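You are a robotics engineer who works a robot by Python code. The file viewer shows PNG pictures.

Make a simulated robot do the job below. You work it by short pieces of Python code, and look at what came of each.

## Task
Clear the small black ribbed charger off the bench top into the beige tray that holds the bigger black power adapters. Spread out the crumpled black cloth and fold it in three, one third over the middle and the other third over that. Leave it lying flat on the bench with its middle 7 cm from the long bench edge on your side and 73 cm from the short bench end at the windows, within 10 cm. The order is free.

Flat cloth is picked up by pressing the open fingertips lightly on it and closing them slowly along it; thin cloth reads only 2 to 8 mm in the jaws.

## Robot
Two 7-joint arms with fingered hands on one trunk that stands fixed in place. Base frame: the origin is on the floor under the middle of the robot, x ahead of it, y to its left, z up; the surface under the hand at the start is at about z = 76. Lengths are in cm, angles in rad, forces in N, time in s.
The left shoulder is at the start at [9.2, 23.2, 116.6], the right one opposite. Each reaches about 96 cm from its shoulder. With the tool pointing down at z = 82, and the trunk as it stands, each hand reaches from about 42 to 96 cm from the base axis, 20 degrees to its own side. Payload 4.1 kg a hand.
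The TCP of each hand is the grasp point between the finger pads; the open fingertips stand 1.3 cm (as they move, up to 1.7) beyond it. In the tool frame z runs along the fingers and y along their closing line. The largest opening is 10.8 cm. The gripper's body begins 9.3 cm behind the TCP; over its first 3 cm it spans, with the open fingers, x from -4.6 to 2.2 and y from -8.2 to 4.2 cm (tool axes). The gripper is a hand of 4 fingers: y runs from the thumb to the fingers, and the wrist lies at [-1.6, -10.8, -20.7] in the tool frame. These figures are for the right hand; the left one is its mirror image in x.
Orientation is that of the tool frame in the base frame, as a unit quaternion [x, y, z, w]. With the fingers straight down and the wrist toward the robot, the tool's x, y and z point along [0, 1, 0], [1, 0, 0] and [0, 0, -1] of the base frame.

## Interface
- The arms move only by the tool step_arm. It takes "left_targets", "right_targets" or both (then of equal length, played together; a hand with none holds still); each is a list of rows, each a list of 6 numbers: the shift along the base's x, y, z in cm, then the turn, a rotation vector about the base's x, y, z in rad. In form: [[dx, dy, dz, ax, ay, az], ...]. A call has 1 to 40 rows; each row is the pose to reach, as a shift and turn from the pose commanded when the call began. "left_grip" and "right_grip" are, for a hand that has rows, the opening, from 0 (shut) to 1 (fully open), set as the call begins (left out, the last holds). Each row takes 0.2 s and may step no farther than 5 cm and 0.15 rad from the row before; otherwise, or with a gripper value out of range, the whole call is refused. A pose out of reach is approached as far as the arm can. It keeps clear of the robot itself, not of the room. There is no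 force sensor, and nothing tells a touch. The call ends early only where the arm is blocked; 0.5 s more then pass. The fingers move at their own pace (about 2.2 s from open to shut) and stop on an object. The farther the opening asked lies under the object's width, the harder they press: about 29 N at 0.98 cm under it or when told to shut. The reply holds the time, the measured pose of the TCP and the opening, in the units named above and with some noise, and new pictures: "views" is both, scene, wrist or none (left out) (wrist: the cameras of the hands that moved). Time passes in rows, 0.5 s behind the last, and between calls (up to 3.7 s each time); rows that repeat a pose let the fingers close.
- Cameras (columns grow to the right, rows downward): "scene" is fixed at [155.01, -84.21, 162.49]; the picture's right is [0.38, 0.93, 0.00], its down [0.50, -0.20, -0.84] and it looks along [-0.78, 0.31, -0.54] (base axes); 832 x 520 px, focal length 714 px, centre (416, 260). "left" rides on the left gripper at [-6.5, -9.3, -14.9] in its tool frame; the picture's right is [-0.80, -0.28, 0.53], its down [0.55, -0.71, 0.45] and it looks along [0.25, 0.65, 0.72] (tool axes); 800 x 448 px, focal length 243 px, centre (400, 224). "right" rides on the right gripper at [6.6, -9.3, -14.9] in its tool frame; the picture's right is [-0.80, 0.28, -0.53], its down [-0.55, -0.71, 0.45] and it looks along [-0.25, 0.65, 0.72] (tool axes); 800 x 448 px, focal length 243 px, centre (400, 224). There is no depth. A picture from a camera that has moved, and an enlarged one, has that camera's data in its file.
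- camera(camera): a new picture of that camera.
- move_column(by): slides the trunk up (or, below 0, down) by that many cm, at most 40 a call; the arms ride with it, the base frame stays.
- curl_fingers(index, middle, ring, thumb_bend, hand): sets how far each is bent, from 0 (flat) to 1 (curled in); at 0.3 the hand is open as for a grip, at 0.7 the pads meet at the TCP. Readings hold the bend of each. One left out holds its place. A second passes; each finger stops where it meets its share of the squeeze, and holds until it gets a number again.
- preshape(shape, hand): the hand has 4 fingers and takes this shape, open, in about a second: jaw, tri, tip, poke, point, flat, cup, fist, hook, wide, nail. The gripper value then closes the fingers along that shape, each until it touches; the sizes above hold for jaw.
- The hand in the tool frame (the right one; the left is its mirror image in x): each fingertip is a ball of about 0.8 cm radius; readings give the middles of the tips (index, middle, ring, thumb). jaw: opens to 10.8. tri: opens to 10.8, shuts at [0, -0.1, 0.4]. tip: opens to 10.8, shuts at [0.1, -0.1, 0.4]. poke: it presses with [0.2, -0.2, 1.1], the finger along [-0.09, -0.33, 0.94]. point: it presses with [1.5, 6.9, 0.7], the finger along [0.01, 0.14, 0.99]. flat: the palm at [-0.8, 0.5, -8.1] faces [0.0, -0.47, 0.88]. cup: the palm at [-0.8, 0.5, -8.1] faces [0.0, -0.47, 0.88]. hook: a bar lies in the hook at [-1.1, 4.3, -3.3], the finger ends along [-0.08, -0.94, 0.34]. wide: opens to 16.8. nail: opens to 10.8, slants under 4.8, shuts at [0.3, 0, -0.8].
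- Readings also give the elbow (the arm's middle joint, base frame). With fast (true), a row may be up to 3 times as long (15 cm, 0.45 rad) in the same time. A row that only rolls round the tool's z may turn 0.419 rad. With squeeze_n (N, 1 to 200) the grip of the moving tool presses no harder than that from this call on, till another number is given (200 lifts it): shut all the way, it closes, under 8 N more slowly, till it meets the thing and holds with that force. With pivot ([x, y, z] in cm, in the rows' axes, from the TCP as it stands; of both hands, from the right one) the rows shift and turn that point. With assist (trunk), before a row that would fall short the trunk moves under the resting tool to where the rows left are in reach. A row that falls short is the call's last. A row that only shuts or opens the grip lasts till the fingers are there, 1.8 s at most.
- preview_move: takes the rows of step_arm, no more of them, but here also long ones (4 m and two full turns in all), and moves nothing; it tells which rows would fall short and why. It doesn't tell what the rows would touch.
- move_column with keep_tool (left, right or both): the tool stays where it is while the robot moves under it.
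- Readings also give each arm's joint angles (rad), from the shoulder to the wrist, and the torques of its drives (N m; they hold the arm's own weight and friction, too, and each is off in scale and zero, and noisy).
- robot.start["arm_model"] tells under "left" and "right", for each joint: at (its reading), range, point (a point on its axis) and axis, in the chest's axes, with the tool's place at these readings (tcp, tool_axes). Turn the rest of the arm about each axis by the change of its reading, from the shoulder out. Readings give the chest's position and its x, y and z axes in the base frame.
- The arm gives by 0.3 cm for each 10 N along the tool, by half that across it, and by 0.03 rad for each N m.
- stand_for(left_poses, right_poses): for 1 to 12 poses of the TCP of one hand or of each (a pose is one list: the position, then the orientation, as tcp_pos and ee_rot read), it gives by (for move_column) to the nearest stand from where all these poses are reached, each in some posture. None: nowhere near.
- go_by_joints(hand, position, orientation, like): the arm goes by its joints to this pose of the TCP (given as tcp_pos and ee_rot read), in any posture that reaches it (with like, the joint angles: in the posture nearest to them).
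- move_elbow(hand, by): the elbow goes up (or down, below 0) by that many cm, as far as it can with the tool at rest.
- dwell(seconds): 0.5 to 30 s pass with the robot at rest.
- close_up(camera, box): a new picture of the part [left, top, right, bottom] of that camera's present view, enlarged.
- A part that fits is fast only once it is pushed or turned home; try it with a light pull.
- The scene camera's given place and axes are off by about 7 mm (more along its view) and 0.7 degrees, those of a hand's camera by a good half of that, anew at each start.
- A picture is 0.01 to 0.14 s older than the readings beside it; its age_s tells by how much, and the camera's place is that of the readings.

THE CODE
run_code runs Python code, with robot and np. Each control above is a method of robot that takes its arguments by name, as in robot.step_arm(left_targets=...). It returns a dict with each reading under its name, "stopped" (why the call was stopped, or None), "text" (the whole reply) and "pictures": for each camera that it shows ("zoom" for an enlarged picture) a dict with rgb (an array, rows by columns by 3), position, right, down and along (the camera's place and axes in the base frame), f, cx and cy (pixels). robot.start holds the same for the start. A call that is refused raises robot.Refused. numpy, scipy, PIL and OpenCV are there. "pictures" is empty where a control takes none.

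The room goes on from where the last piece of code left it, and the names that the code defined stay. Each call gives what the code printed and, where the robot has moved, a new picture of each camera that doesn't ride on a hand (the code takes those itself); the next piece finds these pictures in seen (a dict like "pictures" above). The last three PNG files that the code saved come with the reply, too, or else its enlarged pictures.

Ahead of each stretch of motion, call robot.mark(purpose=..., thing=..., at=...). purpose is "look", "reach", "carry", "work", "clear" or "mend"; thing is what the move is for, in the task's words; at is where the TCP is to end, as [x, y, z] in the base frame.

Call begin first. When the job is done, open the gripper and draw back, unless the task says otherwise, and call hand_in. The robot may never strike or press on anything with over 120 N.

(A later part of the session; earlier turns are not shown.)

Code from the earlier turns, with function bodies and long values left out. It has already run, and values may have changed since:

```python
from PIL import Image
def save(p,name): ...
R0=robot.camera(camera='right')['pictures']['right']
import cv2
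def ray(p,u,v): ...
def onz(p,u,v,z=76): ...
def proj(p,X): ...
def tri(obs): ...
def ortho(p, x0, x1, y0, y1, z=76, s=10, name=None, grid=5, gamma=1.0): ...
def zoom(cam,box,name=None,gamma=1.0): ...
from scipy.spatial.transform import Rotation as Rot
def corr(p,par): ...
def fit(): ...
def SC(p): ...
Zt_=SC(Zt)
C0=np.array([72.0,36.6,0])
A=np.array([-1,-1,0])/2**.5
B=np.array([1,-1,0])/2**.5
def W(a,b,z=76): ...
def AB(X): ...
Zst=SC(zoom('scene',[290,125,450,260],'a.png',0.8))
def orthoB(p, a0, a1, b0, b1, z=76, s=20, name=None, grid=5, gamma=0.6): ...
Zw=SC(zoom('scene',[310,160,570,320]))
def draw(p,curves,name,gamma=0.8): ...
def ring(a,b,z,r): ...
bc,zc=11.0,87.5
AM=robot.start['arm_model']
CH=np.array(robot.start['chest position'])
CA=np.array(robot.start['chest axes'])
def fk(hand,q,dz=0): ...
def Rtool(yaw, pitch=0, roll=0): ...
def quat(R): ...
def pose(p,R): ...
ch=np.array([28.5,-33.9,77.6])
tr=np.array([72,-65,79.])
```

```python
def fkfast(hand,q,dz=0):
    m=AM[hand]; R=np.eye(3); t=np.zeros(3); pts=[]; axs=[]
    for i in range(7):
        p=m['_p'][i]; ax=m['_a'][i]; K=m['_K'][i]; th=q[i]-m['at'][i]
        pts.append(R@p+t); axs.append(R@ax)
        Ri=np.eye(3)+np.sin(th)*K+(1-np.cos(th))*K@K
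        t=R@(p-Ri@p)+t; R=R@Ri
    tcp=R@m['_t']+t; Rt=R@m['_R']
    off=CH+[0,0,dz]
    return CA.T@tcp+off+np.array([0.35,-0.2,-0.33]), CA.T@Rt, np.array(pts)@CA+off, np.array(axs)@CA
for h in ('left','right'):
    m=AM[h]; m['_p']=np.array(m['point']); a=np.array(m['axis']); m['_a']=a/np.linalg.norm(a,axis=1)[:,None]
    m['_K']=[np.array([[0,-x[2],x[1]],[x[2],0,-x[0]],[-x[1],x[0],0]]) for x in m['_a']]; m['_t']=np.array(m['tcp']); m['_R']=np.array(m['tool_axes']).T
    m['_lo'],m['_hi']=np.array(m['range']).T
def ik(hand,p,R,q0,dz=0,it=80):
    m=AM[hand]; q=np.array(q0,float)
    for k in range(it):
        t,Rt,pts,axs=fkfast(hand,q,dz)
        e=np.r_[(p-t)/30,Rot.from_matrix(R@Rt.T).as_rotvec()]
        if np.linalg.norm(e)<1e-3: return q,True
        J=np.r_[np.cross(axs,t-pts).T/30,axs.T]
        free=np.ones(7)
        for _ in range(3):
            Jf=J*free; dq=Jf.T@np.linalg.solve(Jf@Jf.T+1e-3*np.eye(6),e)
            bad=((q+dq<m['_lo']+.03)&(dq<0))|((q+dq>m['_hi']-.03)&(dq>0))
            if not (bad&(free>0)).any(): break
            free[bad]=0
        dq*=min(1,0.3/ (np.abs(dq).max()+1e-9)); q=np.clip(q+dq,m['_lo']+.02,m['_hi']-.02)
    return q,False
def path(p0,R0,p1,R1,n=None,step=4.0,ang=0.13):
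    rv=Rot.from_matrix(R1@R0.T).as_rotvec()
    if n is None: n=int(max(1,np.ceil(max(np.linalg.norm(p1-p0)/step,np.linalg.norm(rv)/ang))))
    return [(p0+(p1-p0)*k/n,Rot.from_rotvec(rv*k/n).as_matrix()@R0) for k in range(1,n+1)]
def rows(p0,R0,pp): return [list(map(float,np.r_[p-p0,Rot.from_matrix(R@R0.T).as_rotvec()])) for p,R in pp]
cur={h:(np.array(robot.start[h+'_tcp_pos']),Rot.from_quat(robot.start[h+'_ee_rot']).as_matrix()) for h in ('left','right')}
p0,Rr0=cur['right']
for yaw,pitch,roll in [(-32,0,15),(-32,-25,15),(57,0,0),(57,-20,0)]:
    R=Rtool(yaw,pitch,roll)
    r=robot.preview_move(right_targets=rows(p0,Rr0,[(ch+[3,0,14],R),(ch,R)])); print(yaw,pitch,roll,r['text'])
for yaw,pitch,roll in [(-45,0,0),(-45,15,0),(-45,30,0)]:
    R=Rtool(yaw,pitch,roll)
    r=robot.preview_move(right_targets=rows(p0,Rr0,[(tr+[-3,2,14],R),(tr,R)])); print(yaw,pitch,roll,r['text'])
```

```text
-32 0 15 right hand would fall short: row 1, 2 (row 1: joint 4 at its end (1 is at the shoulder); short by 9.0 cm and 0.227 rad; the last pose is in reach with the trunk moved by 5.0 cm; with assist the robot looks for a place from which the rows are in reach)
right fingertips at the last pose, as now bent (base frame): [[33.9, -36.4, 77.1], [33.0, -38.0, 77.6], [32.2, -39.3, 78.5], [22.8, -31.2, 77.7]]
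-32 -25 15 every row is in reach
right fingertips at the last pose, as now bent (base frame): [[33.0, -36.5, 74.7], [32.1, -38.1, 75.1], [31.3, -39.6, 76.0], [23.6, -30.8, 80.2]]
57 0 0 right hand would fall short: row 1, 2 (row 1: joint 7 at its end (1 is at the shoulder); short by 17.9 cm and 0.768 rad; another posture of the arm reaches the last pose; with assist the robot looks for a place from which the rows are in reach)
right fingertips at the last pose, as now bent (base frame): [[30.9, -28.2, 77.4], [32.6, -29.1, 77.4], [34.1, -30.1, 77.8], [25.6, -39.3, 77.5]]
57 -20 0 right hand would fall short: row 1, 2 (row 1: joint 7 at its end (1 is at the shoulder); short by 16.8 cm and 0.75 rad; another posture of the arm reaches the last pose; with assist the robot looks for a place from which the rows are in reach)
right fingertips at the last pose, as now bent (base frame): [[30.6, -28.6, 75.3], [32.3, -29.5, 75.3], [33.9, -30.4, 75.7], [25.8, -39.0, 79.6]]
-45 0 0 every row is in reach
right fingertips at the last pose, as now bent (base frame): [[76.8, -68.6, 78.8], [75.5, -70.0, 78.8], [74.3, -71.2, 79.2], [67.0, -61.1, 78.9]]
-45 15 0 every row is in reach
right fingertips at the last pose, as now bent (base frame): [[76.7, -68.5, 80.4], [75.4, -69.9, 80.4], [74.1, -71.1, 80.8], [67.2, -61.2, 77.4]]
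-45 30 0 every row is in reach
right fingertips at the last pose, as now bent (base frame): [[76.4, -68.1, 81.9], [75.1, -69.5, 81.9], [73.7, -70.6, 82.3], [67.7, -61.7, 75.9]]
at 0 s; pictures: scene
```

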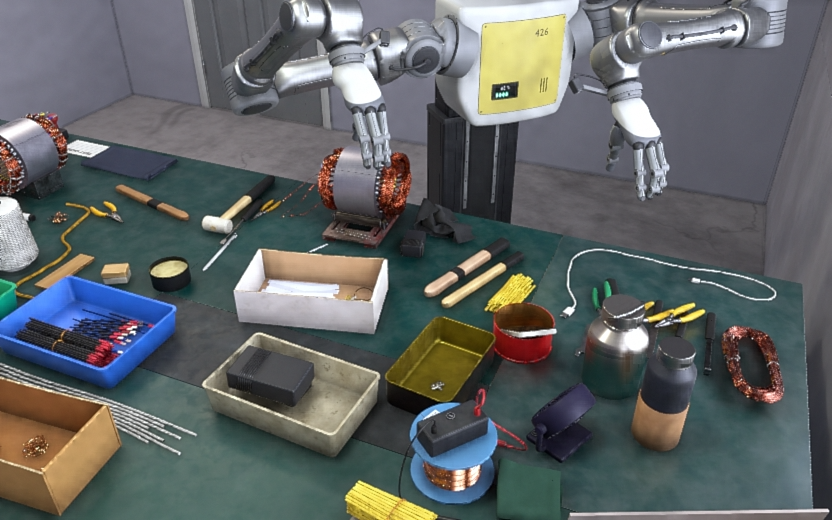

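```python
def hand_spheres(hand,op=10.8):
    h=op/2+0.8; S_=[]
    for x in (0.9,-1,-2.8):
        for (y,z,r) in [(h,0.3,0.85),(h*0.85+1.2,-2,1.0),(h*0.65+2.6,-4.5,1.1),(h*0.3+3.5,-7,1.1),(3.3,-9.5,1.3)]: S_.append((x*(1+0.04*-z),y,z,r))
    for (y,z,r) in [(-h,0.2,0.85),(-h*0.8-1.0,-2.5,1.1),(-h*0.5-2.6,-5.5,1.3),(-5.5,-8.5,1.6)]: S_.append((-0.5,y,z,r))
    for x in (-3,0.4):
        for y,z in [(1.5,-10.5),(-2,-12),(-5.5,-12.5)]: S_.append((x,y,z,2.3))
    S_+= [(-1.6,-7.5,-16.3,4.2),(-1.6,-10.8,-20.7,4.8),(6.6,-9.3,-15.4,2.6),(3.5,-9,-16,2.2)]
    S_=np.array(S_,float)
    if hand=='left': S_[:,0]*=-1
    return S_
def arm_spheres(hand,q,dz,op=10.8):
    t,R,pts,_=fkfast(hand,q,dz); H=hand_spheres(hand,op)
    out=[np.c_[H[:,:3]@R.T+t,H[:,3]]]
    for i,j,r in [(5,4,4.8),(4,3,5.5),(3,2,6)]:
        out.append(np.array([np.r_[pts[i]+(pts[j]-pts[i])*s,r] for s in np.linspace(0,1,6)]))
    return np.vstack(out)
def d_stator(P):
    Q=AB(P[:,:3]); rad=np.hypot(Q[:,1]-12,Q[:,2]-87)
    def cyl(a0,a1,r):
        da=np.maximum(a0-Q[:,0],Q[:,0]-a1); dr=rad-r
        return np.where((da>0)&(dr>0),np.hypot(da,dr),np.maximum(da,dr))
    d=np.minimum(cyl(89.5,100,8.5),cyl(85.7,104,7.5))
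    e=np.abs(Q-[95.3,12,77.5])-[7,11,1.8]; d=np.minimum(d,np.linalg.norm(np.maximum(e,0),axis=1)+np.minimum(e.max(1),0))
    return d-P[:,3]
qR=np.array(robot.start['right_joint angles']); qL=np.array(robot.start['left_joint angles'])
def track(hand,q,pp,dz):
    for p,R in pp:
        q,ok=ik(hand,p,R,q,dz)
        if not ok: return q,False
    return q,True
for dz in (10,15,20,25):
  for yaw,pitch,roll in [(-32,0,0),(-32,0,15),(-32,0,25),(-32,-8,20)]:
    R=Rtool(yaw,pitch,roll)
    q,ok=track('right',qR,path(p0+[0,0,dz],Rr0,ch+[3,0,12],R)+path(ch+[3,0,12],R,ch,R),dz)
    sp=arm_spheres('right',q,dz,9.5); d=d_stator(sp); t,_,pts,_=fkfast('right',q,dz)
    print(dz,(yaw,pitch,roll),ok,np.round(q,2),'elbow',np.round(pts[3]),'wrist',np.round(pts[5]),'clear',round(d.min(),1),d.argmin())
```

```text
10 (-32, 0, 0) False [-0.87  1.67  0.81  2.43 -2.05  1.13 -1.97] elbow [  3. -61. 131.] wrist [ 26. -39. 124.] clear 11.9 15
10 (-32, 0, 15) False [-0.81  1.85  0.74  2.46 -2.07  1.23 -1.84] elbow [  8. -60. 136.] wrist [ 27. -36. 124.] clear 12.0 15
10 (-32, 0, 25) False [-0.96  1.99  0.87  2.47 -2.1   1.3  -1.75] elbow [ 12. -59. 139.] wrist [ 27. -34. 124.] clear 11.8 15
10 (-32, -8, 20) False [-1.01  2.47  0.59  2.47 -2.14  1.14 -1.11] elbow [ 26. -50. 144.] wrist [ 28. -30. 117.] clear 4.4 15
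15 (-32, 0, 0) False [-0.85  1.79  0.61  2.47 -2.24  1.05 -1.73] elbow [  6. -61. 139.] wrist [ 25. -38. 124.] clear 12.0 15
15 (-32, 0, 15) False [-0.81  2.11  0.52  2.48 -2.24  1.1  -1.49] elbow [ 15. -57. 146.] wrist [ 27. -35. 125.] clear 12.3 15
15 (-32, 0, 25) False [-1.    2.21  0.72  2.47 -2.24  1.22 -1.45] elbow [ 19. -56. 147.] wrist [ 28. -32. 124.] clear 12.1 15
15 (-32, -8, 20) False [-0.12  1.39  0.19  2.47 -2.16  1.71 -2.06] elbow [  8. -62. 123.] wrist [ 28. -36. 125.] clear 12.2 15
20 (-32, 0, 0) False [-1.11  2.06  0.63  2.47 -2.51  0.97 -1.3 ] elbow [ 14. -59. 148.] wrist [ 25. -37. 125.] clear 12.1 15
20 (-32, 0, 15) False [-0.93  2.04  0.62  2.46 -2.3   1.09 -1.56] elbow [ 13. -59. 149.] wrist [ 27. -36. 129.] clear 15.7 15
20 (-32, 0, 25) False [-0.31  1.51  0.26  2.48 -2.22  1.57 -2.02] elbow [  5. -62. 133.] wrist [ 27. -37. 129.] clear 15.6 15
20 (-32, -8, 20) False [-0.19  1.82 -0.02  2.44 -2.12  1.26 -1.81] elbow [  9. -61. 143.] wrist [ 28. -37. 130.] clear 15.7 15
25 (-32, 0, 0) False [-0.43  1.29  0.26  2.47 -2.38  1.31 -2.1 ] elbow [  0. -61. 130.] wrist [ 25. -38. 129.] clear 15.6 15
25 (-32, 0, 15) False [-0.32  1.59  0.18  2.46 -2.26  1.29 -1.99] elbow [  6. -62. 140.] wrist [ 27. -37. 133.] clear 19.6 15
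25 (-32, 0, 25) False [-0.2   1.68  0.01  2.47 -2.25  1.36 -1.91] elbow [  8. -62. 143.] wrist [ 27. -37. 133.] clear 19.1 15
25 (-32, -8, 20) False [-0.06  1.39 -0.09  2.47 -2.35  1.59 -2.01] elbow [  9. -62. 132.] wrist [ 28. -34. 130.] clear 16.2 15
at 0 s; pictures: none, as the robot has not moved
```

```python
ch=np.array([28.5,-33.9,78.0])
for dz in (8,12,16,20):
  for yaw,pitch,roll in [(-32,0,0),(-32,0,10),(-32,0,18)]:
    R=Rtool(yaw,pitch,roll); g=ch+0.6*R[:,0]*[1,1,0]
    v1=np.array([42,-38,100.]); v2=g+[3,0,8]
    q,ok=track('right',qR,path(p0+[0,0,dz],Rr0,v1,Rr0)+path(v1,Rr0,v2,R)+path(v2,R,g,R),dz)
    sp=arm_spheres('right',q,dz,9.5); d=d_stator(sp); t,_,pts,_=fkfast('right',q,dz)
    print(dz,(yaw,pitch,roll),ok,np.round(q,2),'elbow',np.round(pts[3]),'wrist',np.round(pts[5]),'clear',round(d.min(),1),d.argmin())
for zz in (82,83,84,85):
    print(zz,[np.round(onz(Zt_,*uv,zz),1) for uv in [(412,278),(482,185),(255,124),(180,215)]])
print(onz(Zt_,412,336,76.3),onz(Zt_,474,262,76.3))
for dz in (0,4,6,8):
    for roll in (0,15):
        R=Rtool(-49,0,roll); g=np.array([72.3,-65.7,78.4])
        print(dz,roll,track('right',qR,path(p0+[0,0,dz],Rr0,g,R),dz))
```

```text
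8 (-32, 0, 0) False [-0.27  1.3   0.25  2.42 -2.18  1.38 -2.2 ] elbow [  4. -61. 113.] wrist [ 28. -38. 116.] clear 7.5 15
8 (-32, 0, 10) False [-0.19  1.29  0.21  2.43 -2.21  1.5  -2.2 ] elbow [  6. -61. 112.] wrist [ 28. -37. 116.] clear 7.4 15
8 (-32, 0, 18) False [-0.16  1.31  0.18  2.44 -2.22  1.58 -2.17] elbow [  6. -61. 113.] wrist [ 29. -36. 116.] clear 7.1 15
12 (-32, 0, 0) False [-0.3   1.12  0.23  2.41 -2.33  1.41 -2.32] elbow [  2. -58. 111.] wrist [ 27. -38. 115.] clear 7.1 15
12 (-32, 0, 10) False [-0.24  1.14  0.18  2.42 -2.36  1.51 -2.29] elbow [  4. -59. 111.] wrist [ 28. -37. 116.] clear 7.1 15
12 (-32, 0, 18) False [-0.19  1.15  0.13  2.43 -2.39  1.59 -2.27] elbow [  5. -59. 111.] wrist [ 29. -36. 116.] clear 7.2 15
16 (-32, 0, 0) False [-0.26  1.22 -0.18  2.48 -2.69  1.46 -1.79] elbow [  3. -60. 117.] wrist [ 24. -34. 112.] clear 2.9 15
16 (-32, 0, 10) False [-0.16  1.09 -0.17  2.46 -2.7   1.53 -2.08] elbow [  5. -58. 112.] wrist [ 27. -32. 113.] clear 6.4 15
16 (-32, 0, 18) False [ 0.04  1.19 -0.41  2.47 -2.72  1.63 -1.94] elbow [ 11. -59. 115.] wrist [ 28. -30. 113.] clear 6.4 15
20 (-32, 0, 0) False [-0.35  1.   -0.12  2.39 -2.79  1.4  -2.01] elbow [ -1. -56. 114.] wrist [ 24. -33. 112.] clear 3.7 15
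20 (-32, 0, 10) True [ 1.1   0.68 -2.36  2.14 -2.8   1.58 -0.34] elbow [ 40. -40. 122.] wrist [ 20. -26.  99.] clear 1.0 25
20 (-32, 0, 18) True [ 0.91  0.83 -2.03  2.12 -2.8   1.71 -0.74] elbow [ 35. -47. 119.] wrist [ 22. -23.  99.] clear 3.1 21
82 [array([ 69.3, -70.9,  82. ]), array([ 64.3, -66.1,  82. ]), array([ 55.5, -75.5,  82. ]), array([ 60.9, -80.1,  82. ])]
83 [array([ 70.4, -71. ,  83. ]), array([ 65.4, -66.4,  83. ]), array([ 56.8, -75.6,  83. ]), array([ 62.1, -80.1,  83. ])]
84 [array([ 71.4, -71.2,  84. ]), array([ 66.5, -66.6,  84. ]), array([ 58. , -75.7,  84. ]), array([ 63.2, -80.2,  84. ])]
85 [array([ 72.5, -71.4,  85. ]), array([ 67.6, -66.8,  85. ]), array([ 59.2, -75.8,  85. ]), array([ 64.4, -80.2,  85. ])]
[ 67.12805091 -70.8700879   76.3       ] [ 63.25413208 -66.74879145  76.3       ]
0 0 (array([ 0.72283842,  0.96941269, -0.2506698 ,  0.79408596, -2.56049981,
        1.08269997, -2.50173939]), True)
0 15 (array([ 0.87658462,  0.91917233, -0.42394291,  0.67598586, -2.71809653,
        1.19102811, -2.51632832]), True)
4 0 (array([ 0.70940474,  0.9124887 , -0.22064341,  0.71425704, -2.60579025,
        1.00307515, -2.5223686 ]), True)
4 15 (array([ 0.86826908,  0.85914625, -0.39148076,  0.57339958, -2.7724856 ,
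        1.10070085, -2.52134871]), True)
6 0 (array([ 0.71071807,  0.88325556, -0.20699486,  0.659824  , -2.62639927,
        0.95577351, -2.53745643]), True)
6 15 (array([ 0.87483803,  0.82600598, -0.37551786,  0.50069892, -2.80085178,
        1.04394111, -2.52746375]), True)
8 0 (array([ 0.71634671,  0.85250028, -0.18914056,  0.59623038, -2.64885454,
        0.9039725 , -2.55688587]), True)
8 15 (array([ 0.89654104,  0.79042953, -0.37105907,  0.39806066, -2.82120955,
        0.97025823, -2.53605894]), True)
at 0 s; pictures: none, as the robot has not moved
```

```python
rng=np.random.default_rng(0)
def margin(hand,q):
    m=AM[hand]; return np.minimum(q-m['_lo'],m['_hi']-q)
def d_chest(P,dz):
    e=np.abs(P[:,:3]-[1,0,114.4+dz])-[14,13,16]
    d=np.linalg.norm(np.maximum(e,0),axis=1)+np.minimum(e.max(1),0)
    e=np.abs(P[:,:3]-[0,0,60])-[9,9,45+dz]
    d2=np.linalg.norm(np.maximum(e,0),axis=1)+np.minimum(e.max(1),0)
    return np.minimum(d,d2)-P[:,3]
def sols(hand,p,R,dz,n=25,q0=None,sig=0.7):
    out=[]; m=AM[hand]
    for k in range(n):
        s=np.clip((q0 if q0 is not None else (qR if hand=='right' else qL))+rng.normal(size=7)*sig,m['_lo']+.1,m['_hi']-.1)
        q,ok=ik(hand,p,R,s,dz,50)
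        if ok: out.append(q)
    return out
def best(hand,p,R,dz,op=9.5,n=25,q0=None,sig=0.7):
    res=[]
    for q in sols(hand,p,R,dz,n,q0,sig):
        sp=arm_spheres(hand,q,dz,op)
        res.append((margin(hand,q).min(),d_stator(sp).min(),d_chest(sp[:-6],dz).min(),q,fkfast(hand,q,dz)[2][3]))
    res.sort(key=lambda r:-min(r[0]*10,r[2]+1,r[1]+1))
    return res
import time; t0=time.time()
for dz in (5,10,15,20,25):
  for yaw,pitch,roll in [(-32,0,0),(-32,0,15),(-32,-12,15)]:
    R=Rtool(yaw,pitch,roll); g=ch+0.6*R[:,0]*[1,1,0]
    b=best('right',g,R,dz)
    print(dz,(yaw,pitch,roll),len(b),*( [np.round(x,2) for x in b[0]] if b else []))
print(time.time()-t0)
```

```text
5 (-32, 0, 0) 0
5 (-32, 0, 15) 0
5 (-32, -12, 15) 3 0.04 3.28 12.3 [ 1.06  1.23 -1.76  2.48 -2.47  1.62 -0.99] [ 30.54 -55.02 116.69]
10 (-32, 0, 0) 0
10 (-32, 0, 15) 0
10 (-32, -12, 15) 8 0.13 3.28 13.82 [ 0.69  1.21 -1.44  2.38 -2.61  1.67 -1.18] [ 25.09 -56.67 114.48]
15 (-32, 0, 0) 0
15 (-32, 0, 15) 1 0.05 2.37 14.73 [ 0.94  0.94 -1.98  2.29 -2.82  1.76 -0.76] [ 34.17 -49.21 117.18]
15 (-32, -12, 15) 2 0.11 3.28 16.44 [ 0.38  1.14 -1.16  2.28 -2.75  1.67 -1.37] [ 19.17 -56.67 113.27]
20 (-32, 0, 0) 0
20 (-32, 0, 15) 0
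20 (-32, -12, 15) 1 0.08 3.28 19.0 [ 0.51  1.08 -1.42  2.14 -2.78  1.55 -1.23] [ 22.83 -54.92 117.79]
25 (-32, 0, 0) 0
25 (-32, 0, 15) 0
25 (-32, -12, 15) 0
23.443103551864624
at 0 s; pictures: none, as the robot has not moved
```

```python
def fkb(hand,Q,dz=0):
    m=AM[hand]; n=len(Q); R=np.tile(np.eye(3),(n,1,1)); t=np.zeros((n,3)); pts=[]; axs=[]
    for i in range(7):
        p=m['_p'][i]; K=m['_K'][i]; th=(Q[:,i]-m['at'][i])[:,None,None]
        pts.append(R@p+t); axs.append(R@m['_a'][i])
        Ri=np.eye(3)+np.sin(th)*K+(1-np.cos(th))*(K@K)
        t=np.einsum('nij,nj->ni',R,p-Ri@p)+t; R=R@Ri
    off=CH+[0,0,dz]
    return (R@m['_t']+t)@CA+off+np.array([0.35,-0.2,-0.33]), CA.T@(R@m['_R']), np.stack(pts,1)@CA+off, np.stack(axs,1)@CA
def ikb(hand,p,R,Q,dz,it=40):
    m=AM[hand]; Q=Q.copy()
    for k in range(it):
        t,Rt,pts,axs=fkb(hand,Q,dz)
        e=np.c_[(p-t)/30,Rot.from_matrix(R@Rt.transpose(0,2,1)).as_rotvec()]
        J=np.concatenate([np.cross(axs,t[:,None]-pts)/30,axs],2).transpose(0,2,1)
        dq=np.einsum('nji,nj->ni',J,np.linalg.solve(J@J.transpose(0,2,1)+1e-3*np.eye(6),e[...,None])[...,0])
        dq*=np.minimum(1,0.5/(np.abs(dq).max(1,keepdims=True)+1e-9)); Q=Q+dq
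        Q[:,:4]=np.clip(Q[:,:4],m['_lo'][:4]-.05,m['_hi'][:4]+.05); Q[:,4:]=(Q[:,4:]+np.pi)%(2*np.pi)-np.pi
    ok=(np.linalg.norm(e,axis=1)<2e-3)&((Q>m['_lo'])&(Q<m['_hi'])).all(1)
    return Q[ok]
def best(hand,p,R,dz,op=9.5,n=120,branch=None):
    m=AM[hand]; Q=ikb(hand,p,R,rng.uniform(m['_lo'],m['_hi'],(n,7)),dz); res=[]
    for q in Q:
        if branch and q[5]*branch<0: continue
        sp=arm_spheres(hand,q,dz,op)
        res.append((margin(hand,q).min(),d_stator(sp).min(),d_chest(sp[:-6],dz).min(),q,fkfast(hand,q,dz)[2][3]))
    res.sort(key=lambda r:-min(r[0]*10,r[2]+1,r[1]+1))
    return res
t0=time.time()
for dz in (10,20,28):
  for yaw,pitch,roll in [(-32,0,0),(-32,0,15),(-32,-12,15),(57,0,0),(57,-20,0)]:
    R=Rtool(yaw,pitch,roll); g=ch+0.6*R[:,0]*[1,1,0]
    bb=best('right',g,R,dz,n=200)
    for br in (1,-1):
        b=[x for x in bb if x[3][5]*br>0]
        print(dz,(yaw,pitch,roll),br,len(b),*( [np.round(x,2) for x in b[0]] if b else []))
print(time.time()-t0)
```

```text
10 (-32, 0, 0) 1 0
10 (-32, 0, 0) -1 46 0.06 -1.77 13.92 [-0.25  1.11 -1.02  2.46 -0.37 -1.5   1.85] [  0.86 -56.72 105.43]
10 (-32, 0, 15) 1 14 0.13 2.37 11.31 [ 1.29  0.74 -2.33  2.39 -2.62  1.69 -0.38] [ 42.6  -40.63 118.7 ]
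10 (-32, 0, 15) -1 37 0.17 2.37 2.05 [-0.57 -0.14 -0.23  2.34 -0.69 -1.33  0.38] [-10.17 -16.49  90.6 ]
10 (-32, -12, 15) 1 25 0.17 3.28 13.82 [ 1.39  0.87 -2.34  2.34 -2.51  1.36 -0.53] [ 41.54 -43.79 123.91]
10 (-32, -12, 15) -1 34 0.17 2.52 1.89 [-0.4  -0.17 -0.11  2.34 -0.59 -1.63  0.26] [ -4.2  -16.39  88.36]
10 (57, 0, 0) 1 41 0.42 -4.3 26.46 [ 0.05  1.59 -1.13  2.09 -1.28  0.08  2.02] [  9.02 -62.18 122.45]
10 (57, 0, 0) -1 52 0.36 -4.3 26.46 [ 0.11  1.61 -1.29  2.15 -0.79 -0.04  1.5 ] [  9.43 -62.18 122.9 ]
10 (57, -20, 0) 1 42 0.24 -1.4 21.67 [ 1.35  1.34 -2.29  2.27 -2.62  0.47 -2.39] [ 29.63 -55.68 129.07]
10 (57, -20, 0) -1 34 0.03 -1.4 21.67 [-0.27  1.19 -0.57  2.49  0.68 -1.12 -0.03] [  2.08 -58.67 108.89]
20 (-32, 0, 0) 1 0
20 (-32, 0, 0) -1 41 0.21 -1.77 17.17 [ 0.75  1.04 -2.35  2.18 -0.28 -1.53  2.8 ] [ 27.14 -53.68 119.95]
20 (-32, 0, 15) 1 13 0.18 2.37 14.79 [ 1.13  0.61 -2.38  2.1  -2.69  1.58 -0.36] [ 41.57 -38.06 121.58]
20 (-32, 0, 15) -1 42 0.46 2.19 11.8 [-0.55  0.24 -0.43  2.06 -0.66 -1.27  0.94] [-11.52 -30.22 101.09]
20 (-32, -12, 15) 1 17 0.26 3.28 19.0 [ 1.15  0.8  -2.27  2.09 -2.61  1.32 -0.58] [ 39.95 -43.57 125.15]
20 (-32, -12, 15) -1 51 0.39 2.86 6.87 [-0.47 -0.01 -0.21  2.07 -0.52 -1.4   0.57] [ -7.8  -22.03  98.86]
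20 (57, 0, 0) 1 64 0.05 -4.3 0.55 [-0.09 -0.31  1.13  1.93 -2.63  1.96  1.1 ] [  5.29 -15.05  97.1 ]
20 (57, 0, 0) -1 54 0.34 -4.3 27.38 [-0.52  0.81 -0.26  2.18  0.98 -0.85 -0.74] [ -8.4  -50.15 110.72]
20 (57, -20, 0) 1 45 0.57 -1.4 23.94 [-0.33  0.82 -0.21  1.95 -2.25  1.15  2.41] [ -1.85 -51.16 108.81]
20 (57, -20, 0) -1 65 0.3 -1.4 23.94 [-0.02  1.22 -1.07  2.22  0.46 -0.8   0.16] [  7.9  -58.9  118.72]
28 (-32, 0, 0) 1 0
28 (-32, 0, 0) -1 50 0.3 -1.77 4.11 [-0.61 -0.1  -0.06  1.86 -0.45 -0.71  0.62] [-11.79 -18.33 109.06]
28 (-32, 0, 15) 1 19 0.16 2.37 13.39 [-0.53  0.22 -0.12  2.01  2.7   1.11 -2.44] [-10.63 -30.65 108.73]
28 (-32, 0, 15) -1 49 0.42 2.37 14.79 [ 0.42  0.9  -1.89  1.93 -0.12 -1.59  2.35] [ 20.46 -51.27 118.92]
28 (-32, -12, 15) 1 18 0.23 3.28 19.0 [ 1.04  0.66 -2.31  1.84 -2.64  1.21 -0.55] [ 39.32 -40.51 127.4 ]
28 (-32, -12, 15) -1 52 0.54 3.28 19.0 [ 0.02  0.88 -1.24  1.94 -0.07 -1.47  1.83] [  8.72 -51.38 115.69]
28 (57, 0, 0) 1 58 0.25 -4.3 27.38 [ 0.49  1.23 -1.67  1.89  2.61  0.19 -1.78] [ 19.76 -57.95 129.65]
28 (57, 0, 0) -1 69 0.52 -4.3 13.79 [-0.42  0.12  0.22  1.92  0.84 -1.38 -1.35] [ -6.69 -28.29 106.68]
28 (57, -20, 0) 1 35 0.09 -1.4 23.94 [ 0.58  1.15 -1.64  1.76 -2.45  0.42 -2.91] [ 23.06 -56.12 128.43]
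28 (57, -20, 0) -1 61 0.58 -1.4 23.94 [ 0.6   1.15 -1.99  1.86 -0.17 -0.42  1.08] [ 22.47 -56.41 128.48]
6.269692897796631
at 0 s; pictures: none, as the robot has not moved
```

```python
t0=time.time()
dz=24
for hand,pts_ in [('right',[(82,3),(82,22),(72,22)]),('left',[(68,3),(70,22),(82,3)])]:
  for a,b in pts_:
    s=''
    for yaw in ((-90,-45,0,45,90,135) if hand=='right' else (-180,-135,-90,-45,0,45)):
        bb=best(hand,W(a,b,77.3),Rtool(yaw,0,0),dz,op=4,n=100)
        s+=' | y%d'%yaw
        for br in (1,-1):
            b_=[x for x in bb if x[3][5]*br>0 and x[2]>0]
            s+=' %.2f'%max(x[0] for x in b_) if b_ else ' ----'
        if bb: s+=' c%.1f'%max(x[1] for x in bb)
    print(hand,(a,b),s)
print(time.time()-t0)
```

```text
right (82, 3)  | y-90 0.32 0.33 c-1.2 | y-45 0.28 0.48 c-1.6 | y0 0.26 0.54 c-1.2 | y45 0.49 0.58 c-3.2 | y90 0.53 0.64 c-4.6 | y135 0.71 0.36 c-4.4
right (82, 22)  | y-90 0.43 0.44 c-0.7 | y-45 ---- 0.58 c-2.1 | y0 0.44 0.64 c-3.1 | y45 0.84 0.64 c-4.4 | y90 1.02 0.63 c2.1 | y135 1.06 0.68 c1.2
right (72, 22)  | y-90 0.56 0.32 c7.6 | y-45 0.17 0.64 c7.8 | y0 0.17 0.62 c1.6 | y45 0.73 0.83 c1.8 | y90 1.06 0.65 c3.6 | y135 0.99 0.78 c11.0
left (68, 3)  | y-180 0.35 0.38 c11.2 | y-135 0.57 0.60 c12.2 | y-90 0.37 0.69 c12.7 | y-45 ---- 0.62 c13.5 | y0 0.25 0.41 c5.5 | y45 0.12 0.04 c5.6
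left (70, 22)  | y-180 ---- ---- | y-135 ---- 0.05 c10.4 | y-90 0.26 0.29 c11.7 | y-45 0.09 0.25 c6.5 | y0 0.00 0.02 c2.5 | y45 ---- ----
left (82, 3)  | y-180 0.06 0.10 c-1.6 | y-135 0.30 0.33 c-1.7 | y-90 0.14 0.42 c-1.3 | y-45 ---- ---- c1.0 | y0 ---- ---- c1.2 | y45 ---- ----
8.78522253036499
at 0 s; pictures: none, as the robot has not moved
```

```python
def prev(hand,way,dz=0):
    p,R=cur[hand]
    return robot.preview_move(**{hand+'_targets':rows(p,R,[(np.array(a)-[0,0,dz],b) for a,b in way])})['text']
for dz in (12,16,20):
  for pitch,roll in [(0,15),(-8,15),(-12,12)]:
    R=Rtool(-32,pitch,roll); g=ch+0.6*R[:,0]*[1,1,0]; R2=Rtool(-49,pitch,roll)
    way=[([38,-38,100],Rtool(-15,pitch,roll)),(g+[1.5,1,8],R),(g,R),(g+[1.5,1,8],R),([42,-42,96],R),([72,-65.7,78.4+dz-3],R2)]
    print(dz,pitch,roll,prev('right',way,dz).split('\n')[0])
```

```text
12 0 15 right hand would fall short: row 2, 3, 4, 5, 6 (row 2: joint 1, 2, 4 at its end (1 is at the shoulder); short by 12.2 cm and 0.227 rad; another posture of the arm reaches the last pose; with assist the robot looks for a place from which the rows are in reach)
12 -8 15 right hand would fall short: row 2 (row 2: joint 4 at its end (1 is at the shoulder); short by 11.1 cm and 0.209 rad; another posture of the arm reaches the last pose; with assist the robot looks for a place from which the rows are in reach)
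12 -12 12 right hand would fall short: row 6 (row 6: joint 4 at its end (1 is at the shoulder); short by 0.9 cm and 0.0 rad; another posture of the arm reaches the last pose; with assist the robot looks for a place from which the rows are in reach)
16 0 15 right hand would fall short: row 2, 3, 4, 5, 6 (row 2: joint 1, 2 at its end (1 is at the shoulder); short by 15.5 cm and 0.279 rad; another posture of the arm reaches the last pose; with assist the robot looks for a place from which the rows are in reach)
16 -8 15 every row is in reach
16 -12 12 right hand would fall short: row 6 (row 6: joint 4 at its end (1 is at the shoulder); short by 0.9 cm and 0.0 rad; another posture of the arm reaches the last pose; with assist the robot looks for a place from which the rows are in reach)
20 0 15 every row is in reach
20 -8 15 every row is in reach
20 -12 12 right hand would fall short: row 6 (row 6: joint 4 at its end (1 is at the shoulder); short by 0.9 cm and 0.0 rad; another posture of the arm reaches the last pose; with assist the robot looks for a place from which the rows are in reach)
at 0 s; pictures: scene
```

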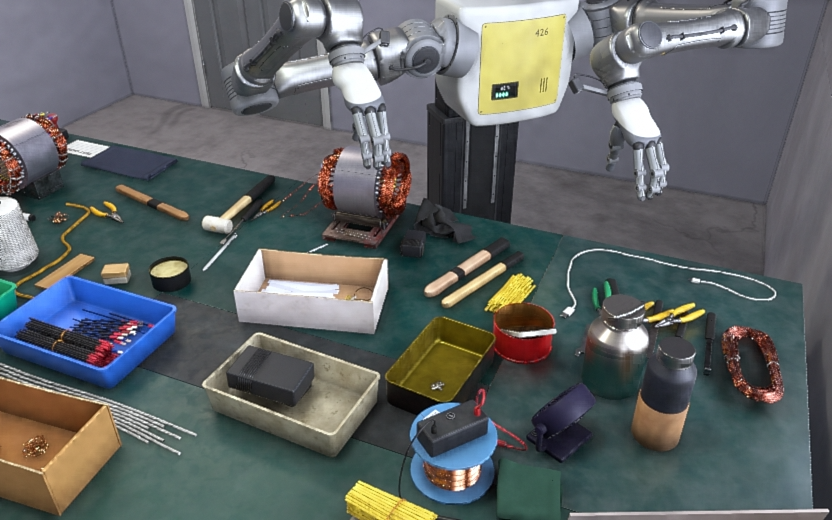

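```python
state={}; cmd={}
def upd(r,show=True):
    global last
    last=r
    for k,v in r.items():
        if k not in('pictures','text'): state[k]=v
    for h in ('left','right'):
        if h+'_tcp_pos' in r: cur[h]=(np.array(r[h+'_tcp_pos']),Rot.from_quat(r[h+'_ee_rot']).as_matrix())
    if show:
        print('t',r.get('time'),'stopped',r.get('stopped'),'chest',state.get('chest position'))
        for h in ('left','right'):
            if h+'_tcp_pos' in r: print(' ',h,r[h+'_tcp_pos'],'AB',np.round(AB(r[h+'_tcp_pos']),1),'w',r.get(h+'_grip_width'),'q',np.round(r.get(h+'_joint angles'),2),'elb',r.get(h+'_elbow'))
    return r
def sync():
    for h in ('left','right'): cmd[h]=(cur[h][0].copy(),cur[h][1].copy())
def plan(h,way,step=4.0,ang=0.13):
    p,R=cmd[h]; pp=[]
    for w in way:
        p1,R1=np.array(w[0],float),w[1]
        pp+=path(p,R,p1,R1,n=w[2] if len(w)>2 else None,step=step,ang=ang); p,R=p1,R1
    return pp
def run(L=None,Rr=None,lg=None,rg=None,views=None,show=True,**kw):
    a=dict(kw); n=max(len(L or []),len(Rr or []))
    for h,pp,g in (('left',L,lg),('right',Rr,rg)):
        if pp:
            pp=pp+[pp[-1]]*(n-len(pp)); a[h+'_targets']=rows(*cmd[h],pp)
            if g is not None: a[h+'_grip']=g
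    if views: a['views']=views
    r=robot.step_arm(**a); upd(r,show)
    for h,pp in (('left',L),('right',Rr)):
        if pp:
            err=np.linalg.norm(cur[h][0]-pp[-1][0])
            if r['stopped'] : cmd[h]=(cur[h][0].copy(),cur[h][1].copy()); print('STOPPED',r['text'])
            else: cmd[h]=pp[-1]
            if show: print('  err',h,np.round(cur[h][0]-pp[-1][0],2),np.round(Rot.from_matrix(cur[h][1]@pp[-1][1].T).as_rotvec(),3))
    return r
Rg=Rtool(-32,-4,15); g=ch+0.6*Rg[:,0]*[1,1,0]
robot.mark(purpose='reach',thing='small black ribbed charger',at=[float(x) for x in g])
upd(robot.move_column(by=20)); sync()
pp=plan('right',[([38,-38,103],Rtool(-18,-4,12)),([32.5,-33,93],Rg)],step=4.5)
print(robot.preview_move(right_targets=rows(*cmd['right'],pp+[(g+[1,0.7,6],Rg),(g,Rg)]))['text'])
```

```text
t 3.0 stopped None chest [0.45, -0.28, 134.0]
  left [56.21, -1.03, 120.06] AB [ 37.8  15.4 120.1] w 10.74 q [ 1.66  0.71 -1.26  1.88 -2.01  1.54 -1.62] elb [45.53, 33.88, 144.24]
  right [40.91, -47.42, 128.34] AB [ 81.4  37.4 128.3] w 10.78 q [-0.19  1.41  0.82  2.04 -1.63  1.6  -2.83] elb [5.89, -62.34, 130.21]
every row is in reach
right fingertips at the last pose, as now bent (base frame): [[34.2, -35.8, 77.1], [33.3, -37.4, 77.6], [32.4, -38.8, 78.4], [23.2, -30.5, 78.5]]
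at 3 s; pictures: scene
```

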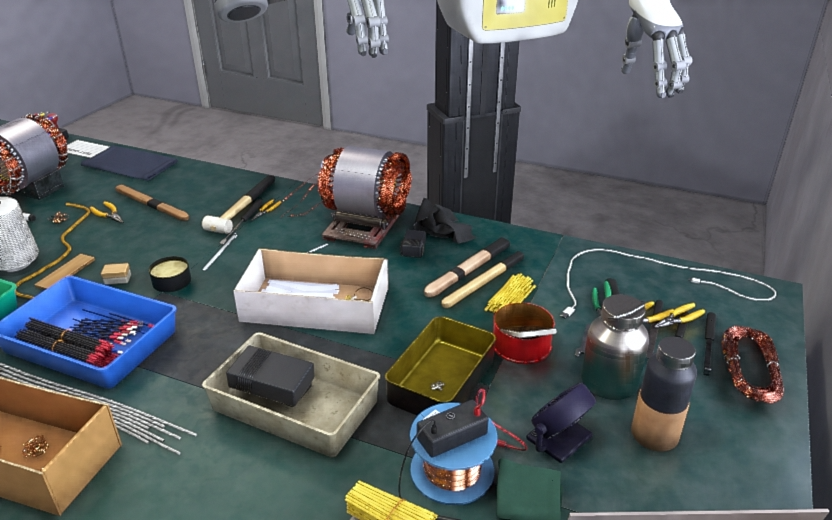

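```python
r=run(Rr=pp,rg=0.88,views='wrist')
R1=r['pictures']['right']; 
def show(p,name,gamma=0.7): Image.fromarray((255*(np.asarray(p['rgb'])/255.)**gamma).astype('uint8')).save(name)
show(R1,'a.png')
print(state['right_fingertips'])
```

```text
t 5.5 stopped None chest [0.45, -0.24, 134.17]
  left [56.21, -0.9, 120.13] AB [ 37.7  15.4 120.1] w 10.74 q [ 1.66  0.71 -1.26  1.88 -2.01  1.54 -1.62] elb [44.93, 33.65, 143.82]
  right [32.51, -32.85, 92.87] AB [77.  21.2 92.9] w 9.66 q [ 0.26  1.11 -0.76  2.5  -2.78  1.96 -1.6 ] elb [16.74, -56.49, 116.45]
  err right [ 0.01  0.15 -0.13] [-0.001 -0.005  0.004]
[[0.89, 5.3, 0.55], [-1.08, 5.53, 0.34], [-2.76, 5.58, 0.01], [-0.62, -5.49, 0.25]]
at 5 s; pictures: scene, a.png
```

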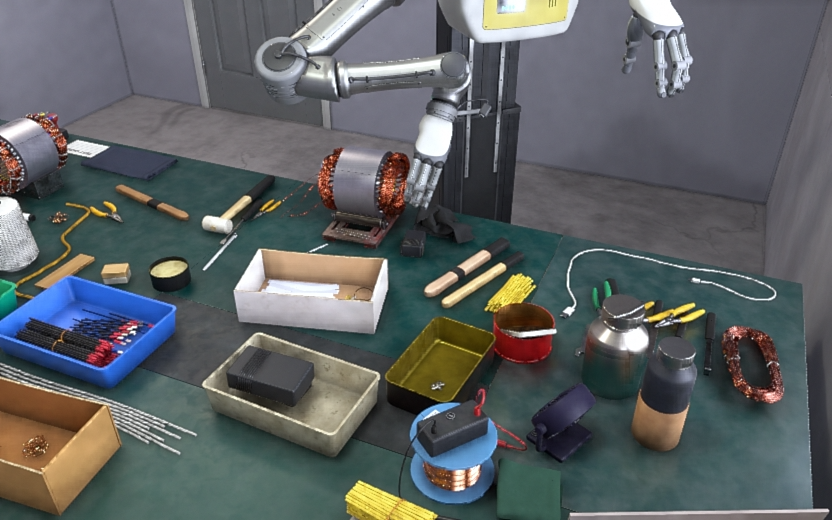

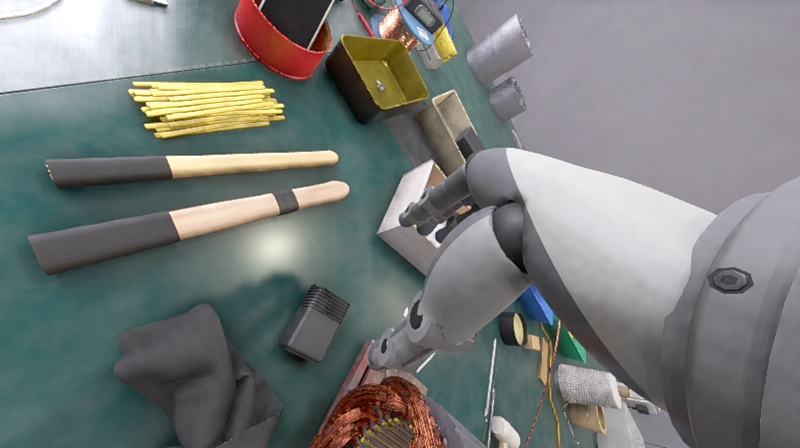

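```python
Z1c=zoom('right',[230,265,400,375],'a.png',0.6)
Z1k=zoom('right',[70,290,340,448],'b.png',0.55)
orthoB(R1,55,100,-5,35,z=78.85,s=20,name='c.png')
```

```text
at 5 s; pictures: a.png, b.png, c.png
```

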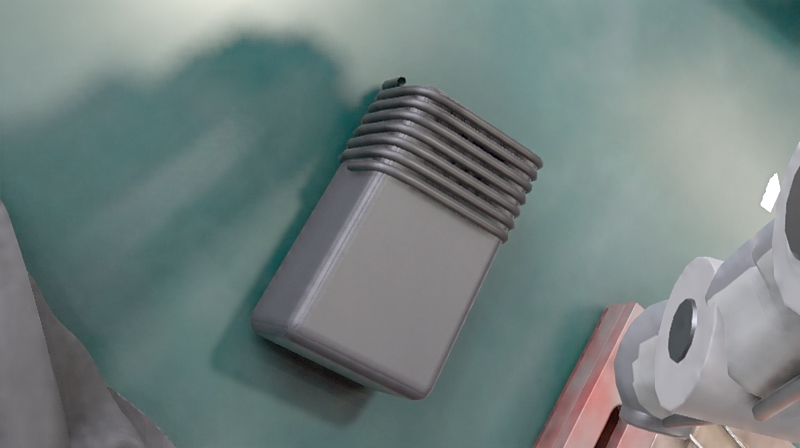

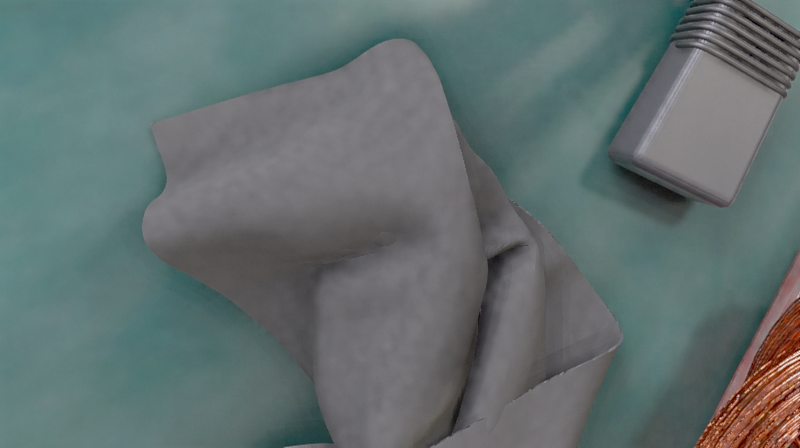

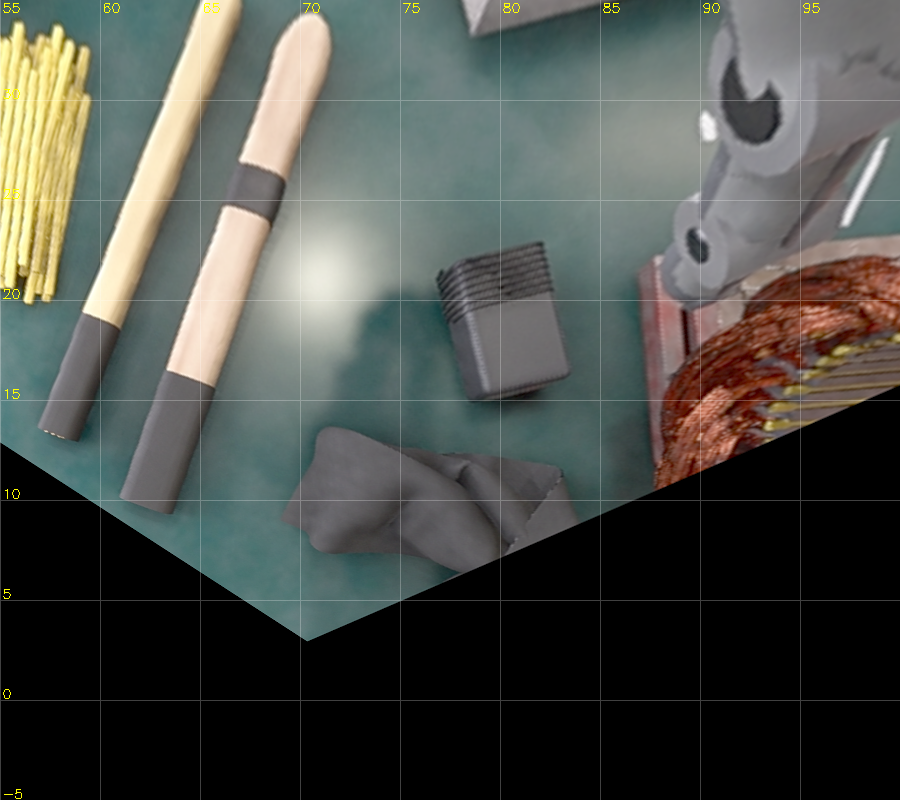

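```python
Rg=Rtool(-32.3,0,14); g=np.array([28.5,-33.8,77.95])+0.55*Rg[:,0]*[1,1,0]
pp=plan('right',[(g+[1.2,0.5,6],Rg)],step=3)
t=robot.preview_move(right_targets=rows(*cmd['right'],pp+path(pp[-1][0],Rg,g,Rg,step=2)))['text']; print(t)
if t.startswith('every'):
    r=run(Rr=pp,views='wrist'); R2=r['pictures']['right']; show(R2,'a.png')
    q=np.array(state['right_joint angles']); print(np.round(d_stator(arm_spheres('right',q,19.7,9.6)),1))
    zoom('scene',[290,60,530,270],'b.png',0.8)
```

```text
every row is in reach
right fingertips at the last pose, as now bent (base frame): [[33.5, -35.3, 77.3], [32.7, -36.9, 77.9], [31.9, -38.4, 78.8], [23.7, -30.7, 78.0]]
t 6.8 stopped None chest [0.5, -0.2, 134.12]
  left [56.21, -0.88, 120.12] AB [ 37.7  15.3 120.1] w 10.74 q [ 1.66  0.71 -1.26  1.88 -2.01  1.54 -1.62] elb [44.93, 33.65, 143.82]
  right [30.0, -32.86, 84.02] AB [78.8 19.4 84. ] w 9.66 q [ 0.8   1.03 -1.76  2.33 -2.87  1.8  -0.92] elb [29.88, -52.33, 120.8]
  err right [ 0.01 -0.01  0.07] [-0.001 -0.004 -0.002]
[ 9.8 10.1 10.7 10.7 10.4  8.5  8.7  9.1  9.   8.4  7.5  7.6  8.   7.7
  6.9  4.4  4.8  5.3  5.6  5.8  4.8  3.9  8.3  7.6  6.8  5.1  8.  12.5
 10.5  8.2  8.7 10.3 12.8 15.5 18.7 18.  19.4 21.  22.6 24.3 26.  25.5
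 25.  25.2 26.2 27.8 30. ]
at 7 s; pictures: scene, a.png, b.png
```

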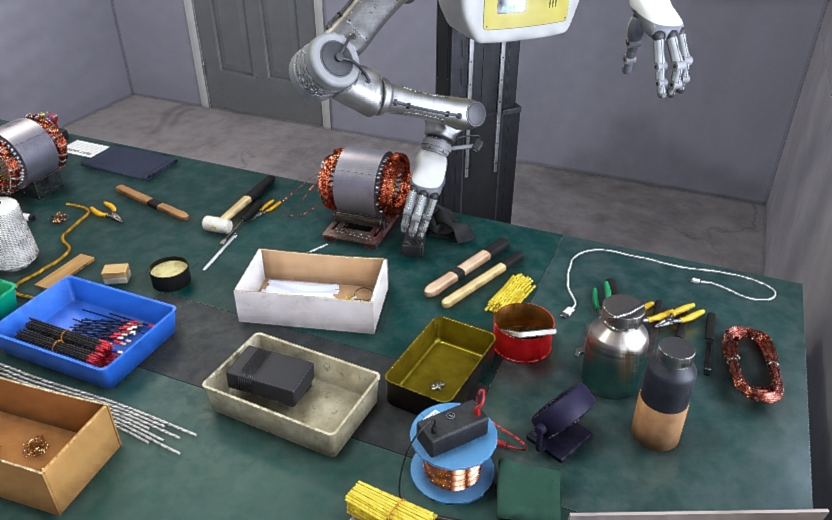

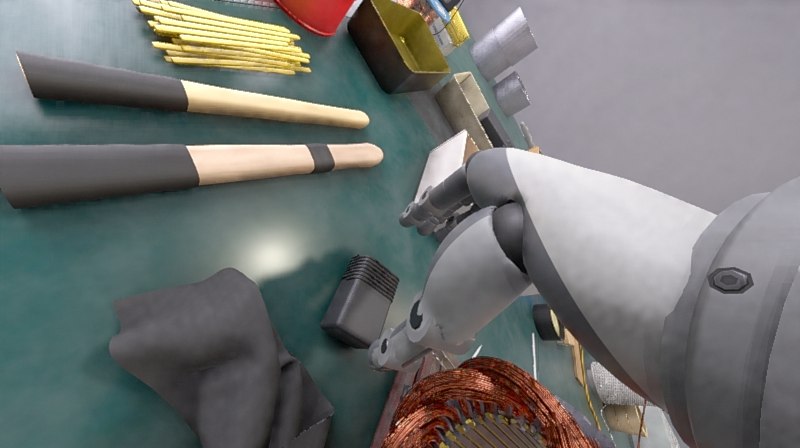

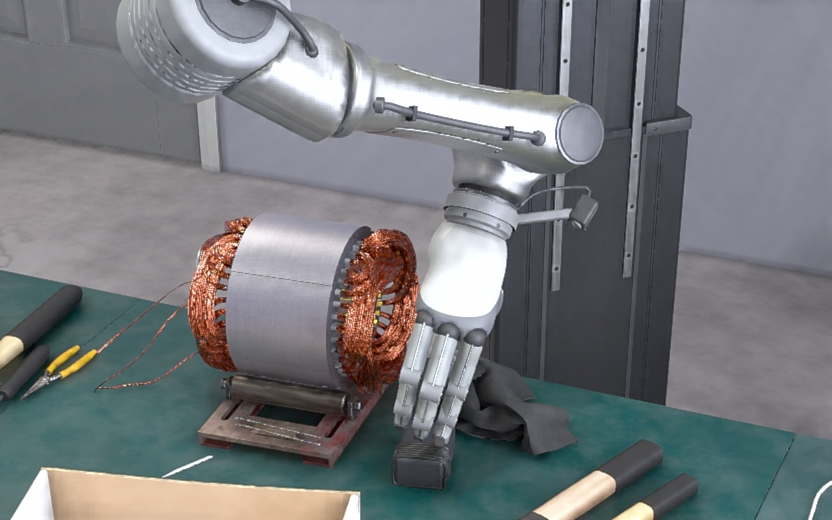

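```python
Z2k=zoom('right',[70,250,400,448]); Z2s=zoom('right',[340,330,620,448])
r=run(Rr=plan('right',[(g,Rg)],step=2))
if not r['stopped']:
    r=run(Rr=[(g,Rg)],rg=0.45,squeeze_n=14,views='wrist'); R3=r['pictures']['right']; show(R3,'a.png')
    print(state['right_fingertips'])
    zoom('scene',[360,160,490,275],'b.png',0.7)
```

```text
t 8.7 stopped None chest [0.48, -0.22, 134.21]
  left [56.21, -0.89, 120.12] AB [ 37.7  15.3 120.1] w 10.74 q [ 1.66  0.7  -1.26  1.88 -2.01  1.54 -1.62] elb [45.55, 33.8, 144.27]
  right [28.65, -32.89, 77.95] AB [79.8 18.5 78. ] w 9.29 q [ 0.89  0.86 -2.03  2.15 -2.86  1.69 -0.7 ] elb [34.27, -47.49, 118.92]
  err right [-0.14  0.46  0.  ] [ 0.001  0.001 -0.004]
t 10.2 stopped None chest [0.46, -0.21, 134.21]
  left [56.19, -0.88, 120.13] AB [ 37.7  15.3 120.1] w 10.74 q [ 1.66  0.7  -1.26  1.88 -2.01  1.54 -1.62] elb [45.55, 33.8, 144.27]
  right [28.63, -32.89, 77.96] AB [79.8 18.5 78. ] w 6.65 q [ 0.89  0.86 -2.03  2.15 -2.86  1.69 -0.7 ] elb [34.27, -47.49, 118.92]
  err right [-0.16  0.46  0.01] [ 0.001  0.001 -0.004]
[[0.87, 4.06, 0.41], [-1.03, 4.25, 0.32], [-2.76, 4.29, 0.05], [-0.39, -4.03, 0.26]]
at 10 s; pictures: scene, a.png, b.png
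```

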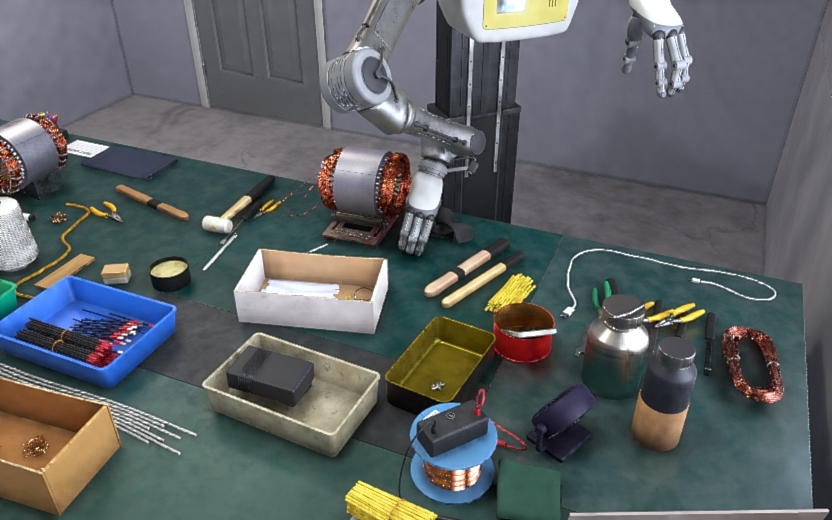

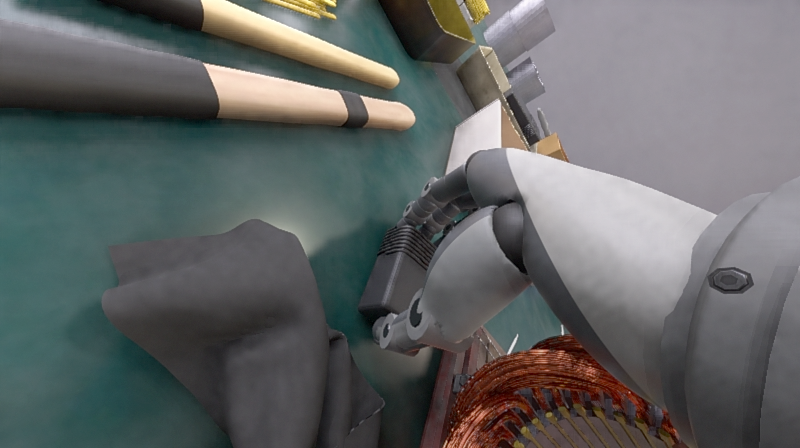

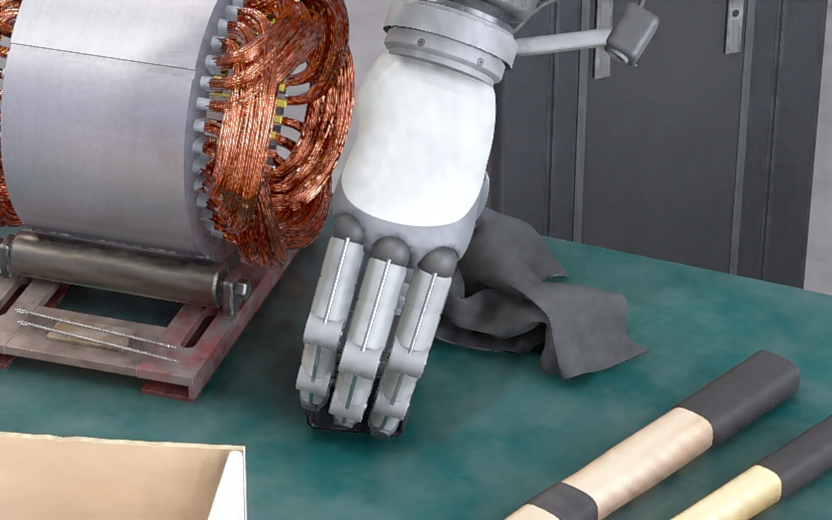

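```python
Rt_=Rtool(-48.5,0,14); u=np.array([0.752,0.66,0]); tc=np.array([66.8,-70.5,0])
pt=tc+7.6*u+[0,0,78.3]
robot.mark(purpose='carry',thing='small black ribbed charger',at=[float(x) for x in pt])
pp=plan('right',[(g+[0.4,0.4,2.5],Rg),(g+[2.5,0.5,8],Rg),([38,-37,92],Rg),([50,-47,95],Rtool(-40,0,14)),(pt+[0,0,16],Rt_)],step=4)
t=robot.preview_move(right_targets=rows(*cmd['right'],pp))['text']; print(t)
if t.startswith('every'):
    r=run(Rr=pp,views='wrist'); R4=r['pictures']['right']; show(R4,'a.png')
    Zt2=SC(zoom('scene',[170,230,430,460],'b.png',0.8))
```

```text
every row is in reach
right fingertips at the last pose, as now bent (base frame): [[75.7, -67.8, 93.8], [74.4, -69.1, 94.3], [73.2, -70.3, 95.1], [69.3, -62.5, 94.2]]
t 14.5 stopped None chest [0.61, -0.19, 134.48]
  left [56.16, -0.89, 120.15] AB [ 37.7  15.3 120.2] w 10.74 q [ 1.66  0.71 -1.26  1.89 -2.02  1.54 -1.61] elb [45.3, 33.81, 144.38]
  right [72.39, -65.27, 94.46] AB [71.8 72.3 94.5] w 4.84 q [ 1.18  0.96 -1.74  0.5  -1.74  0.82 -2.31] elb [38.74, -47.32, 130.03]
  err right [-0.13  0.21  0.16] [-0.003  0.008 -0.001]
at 14 s; pictures: scene, a.png, b.png
```

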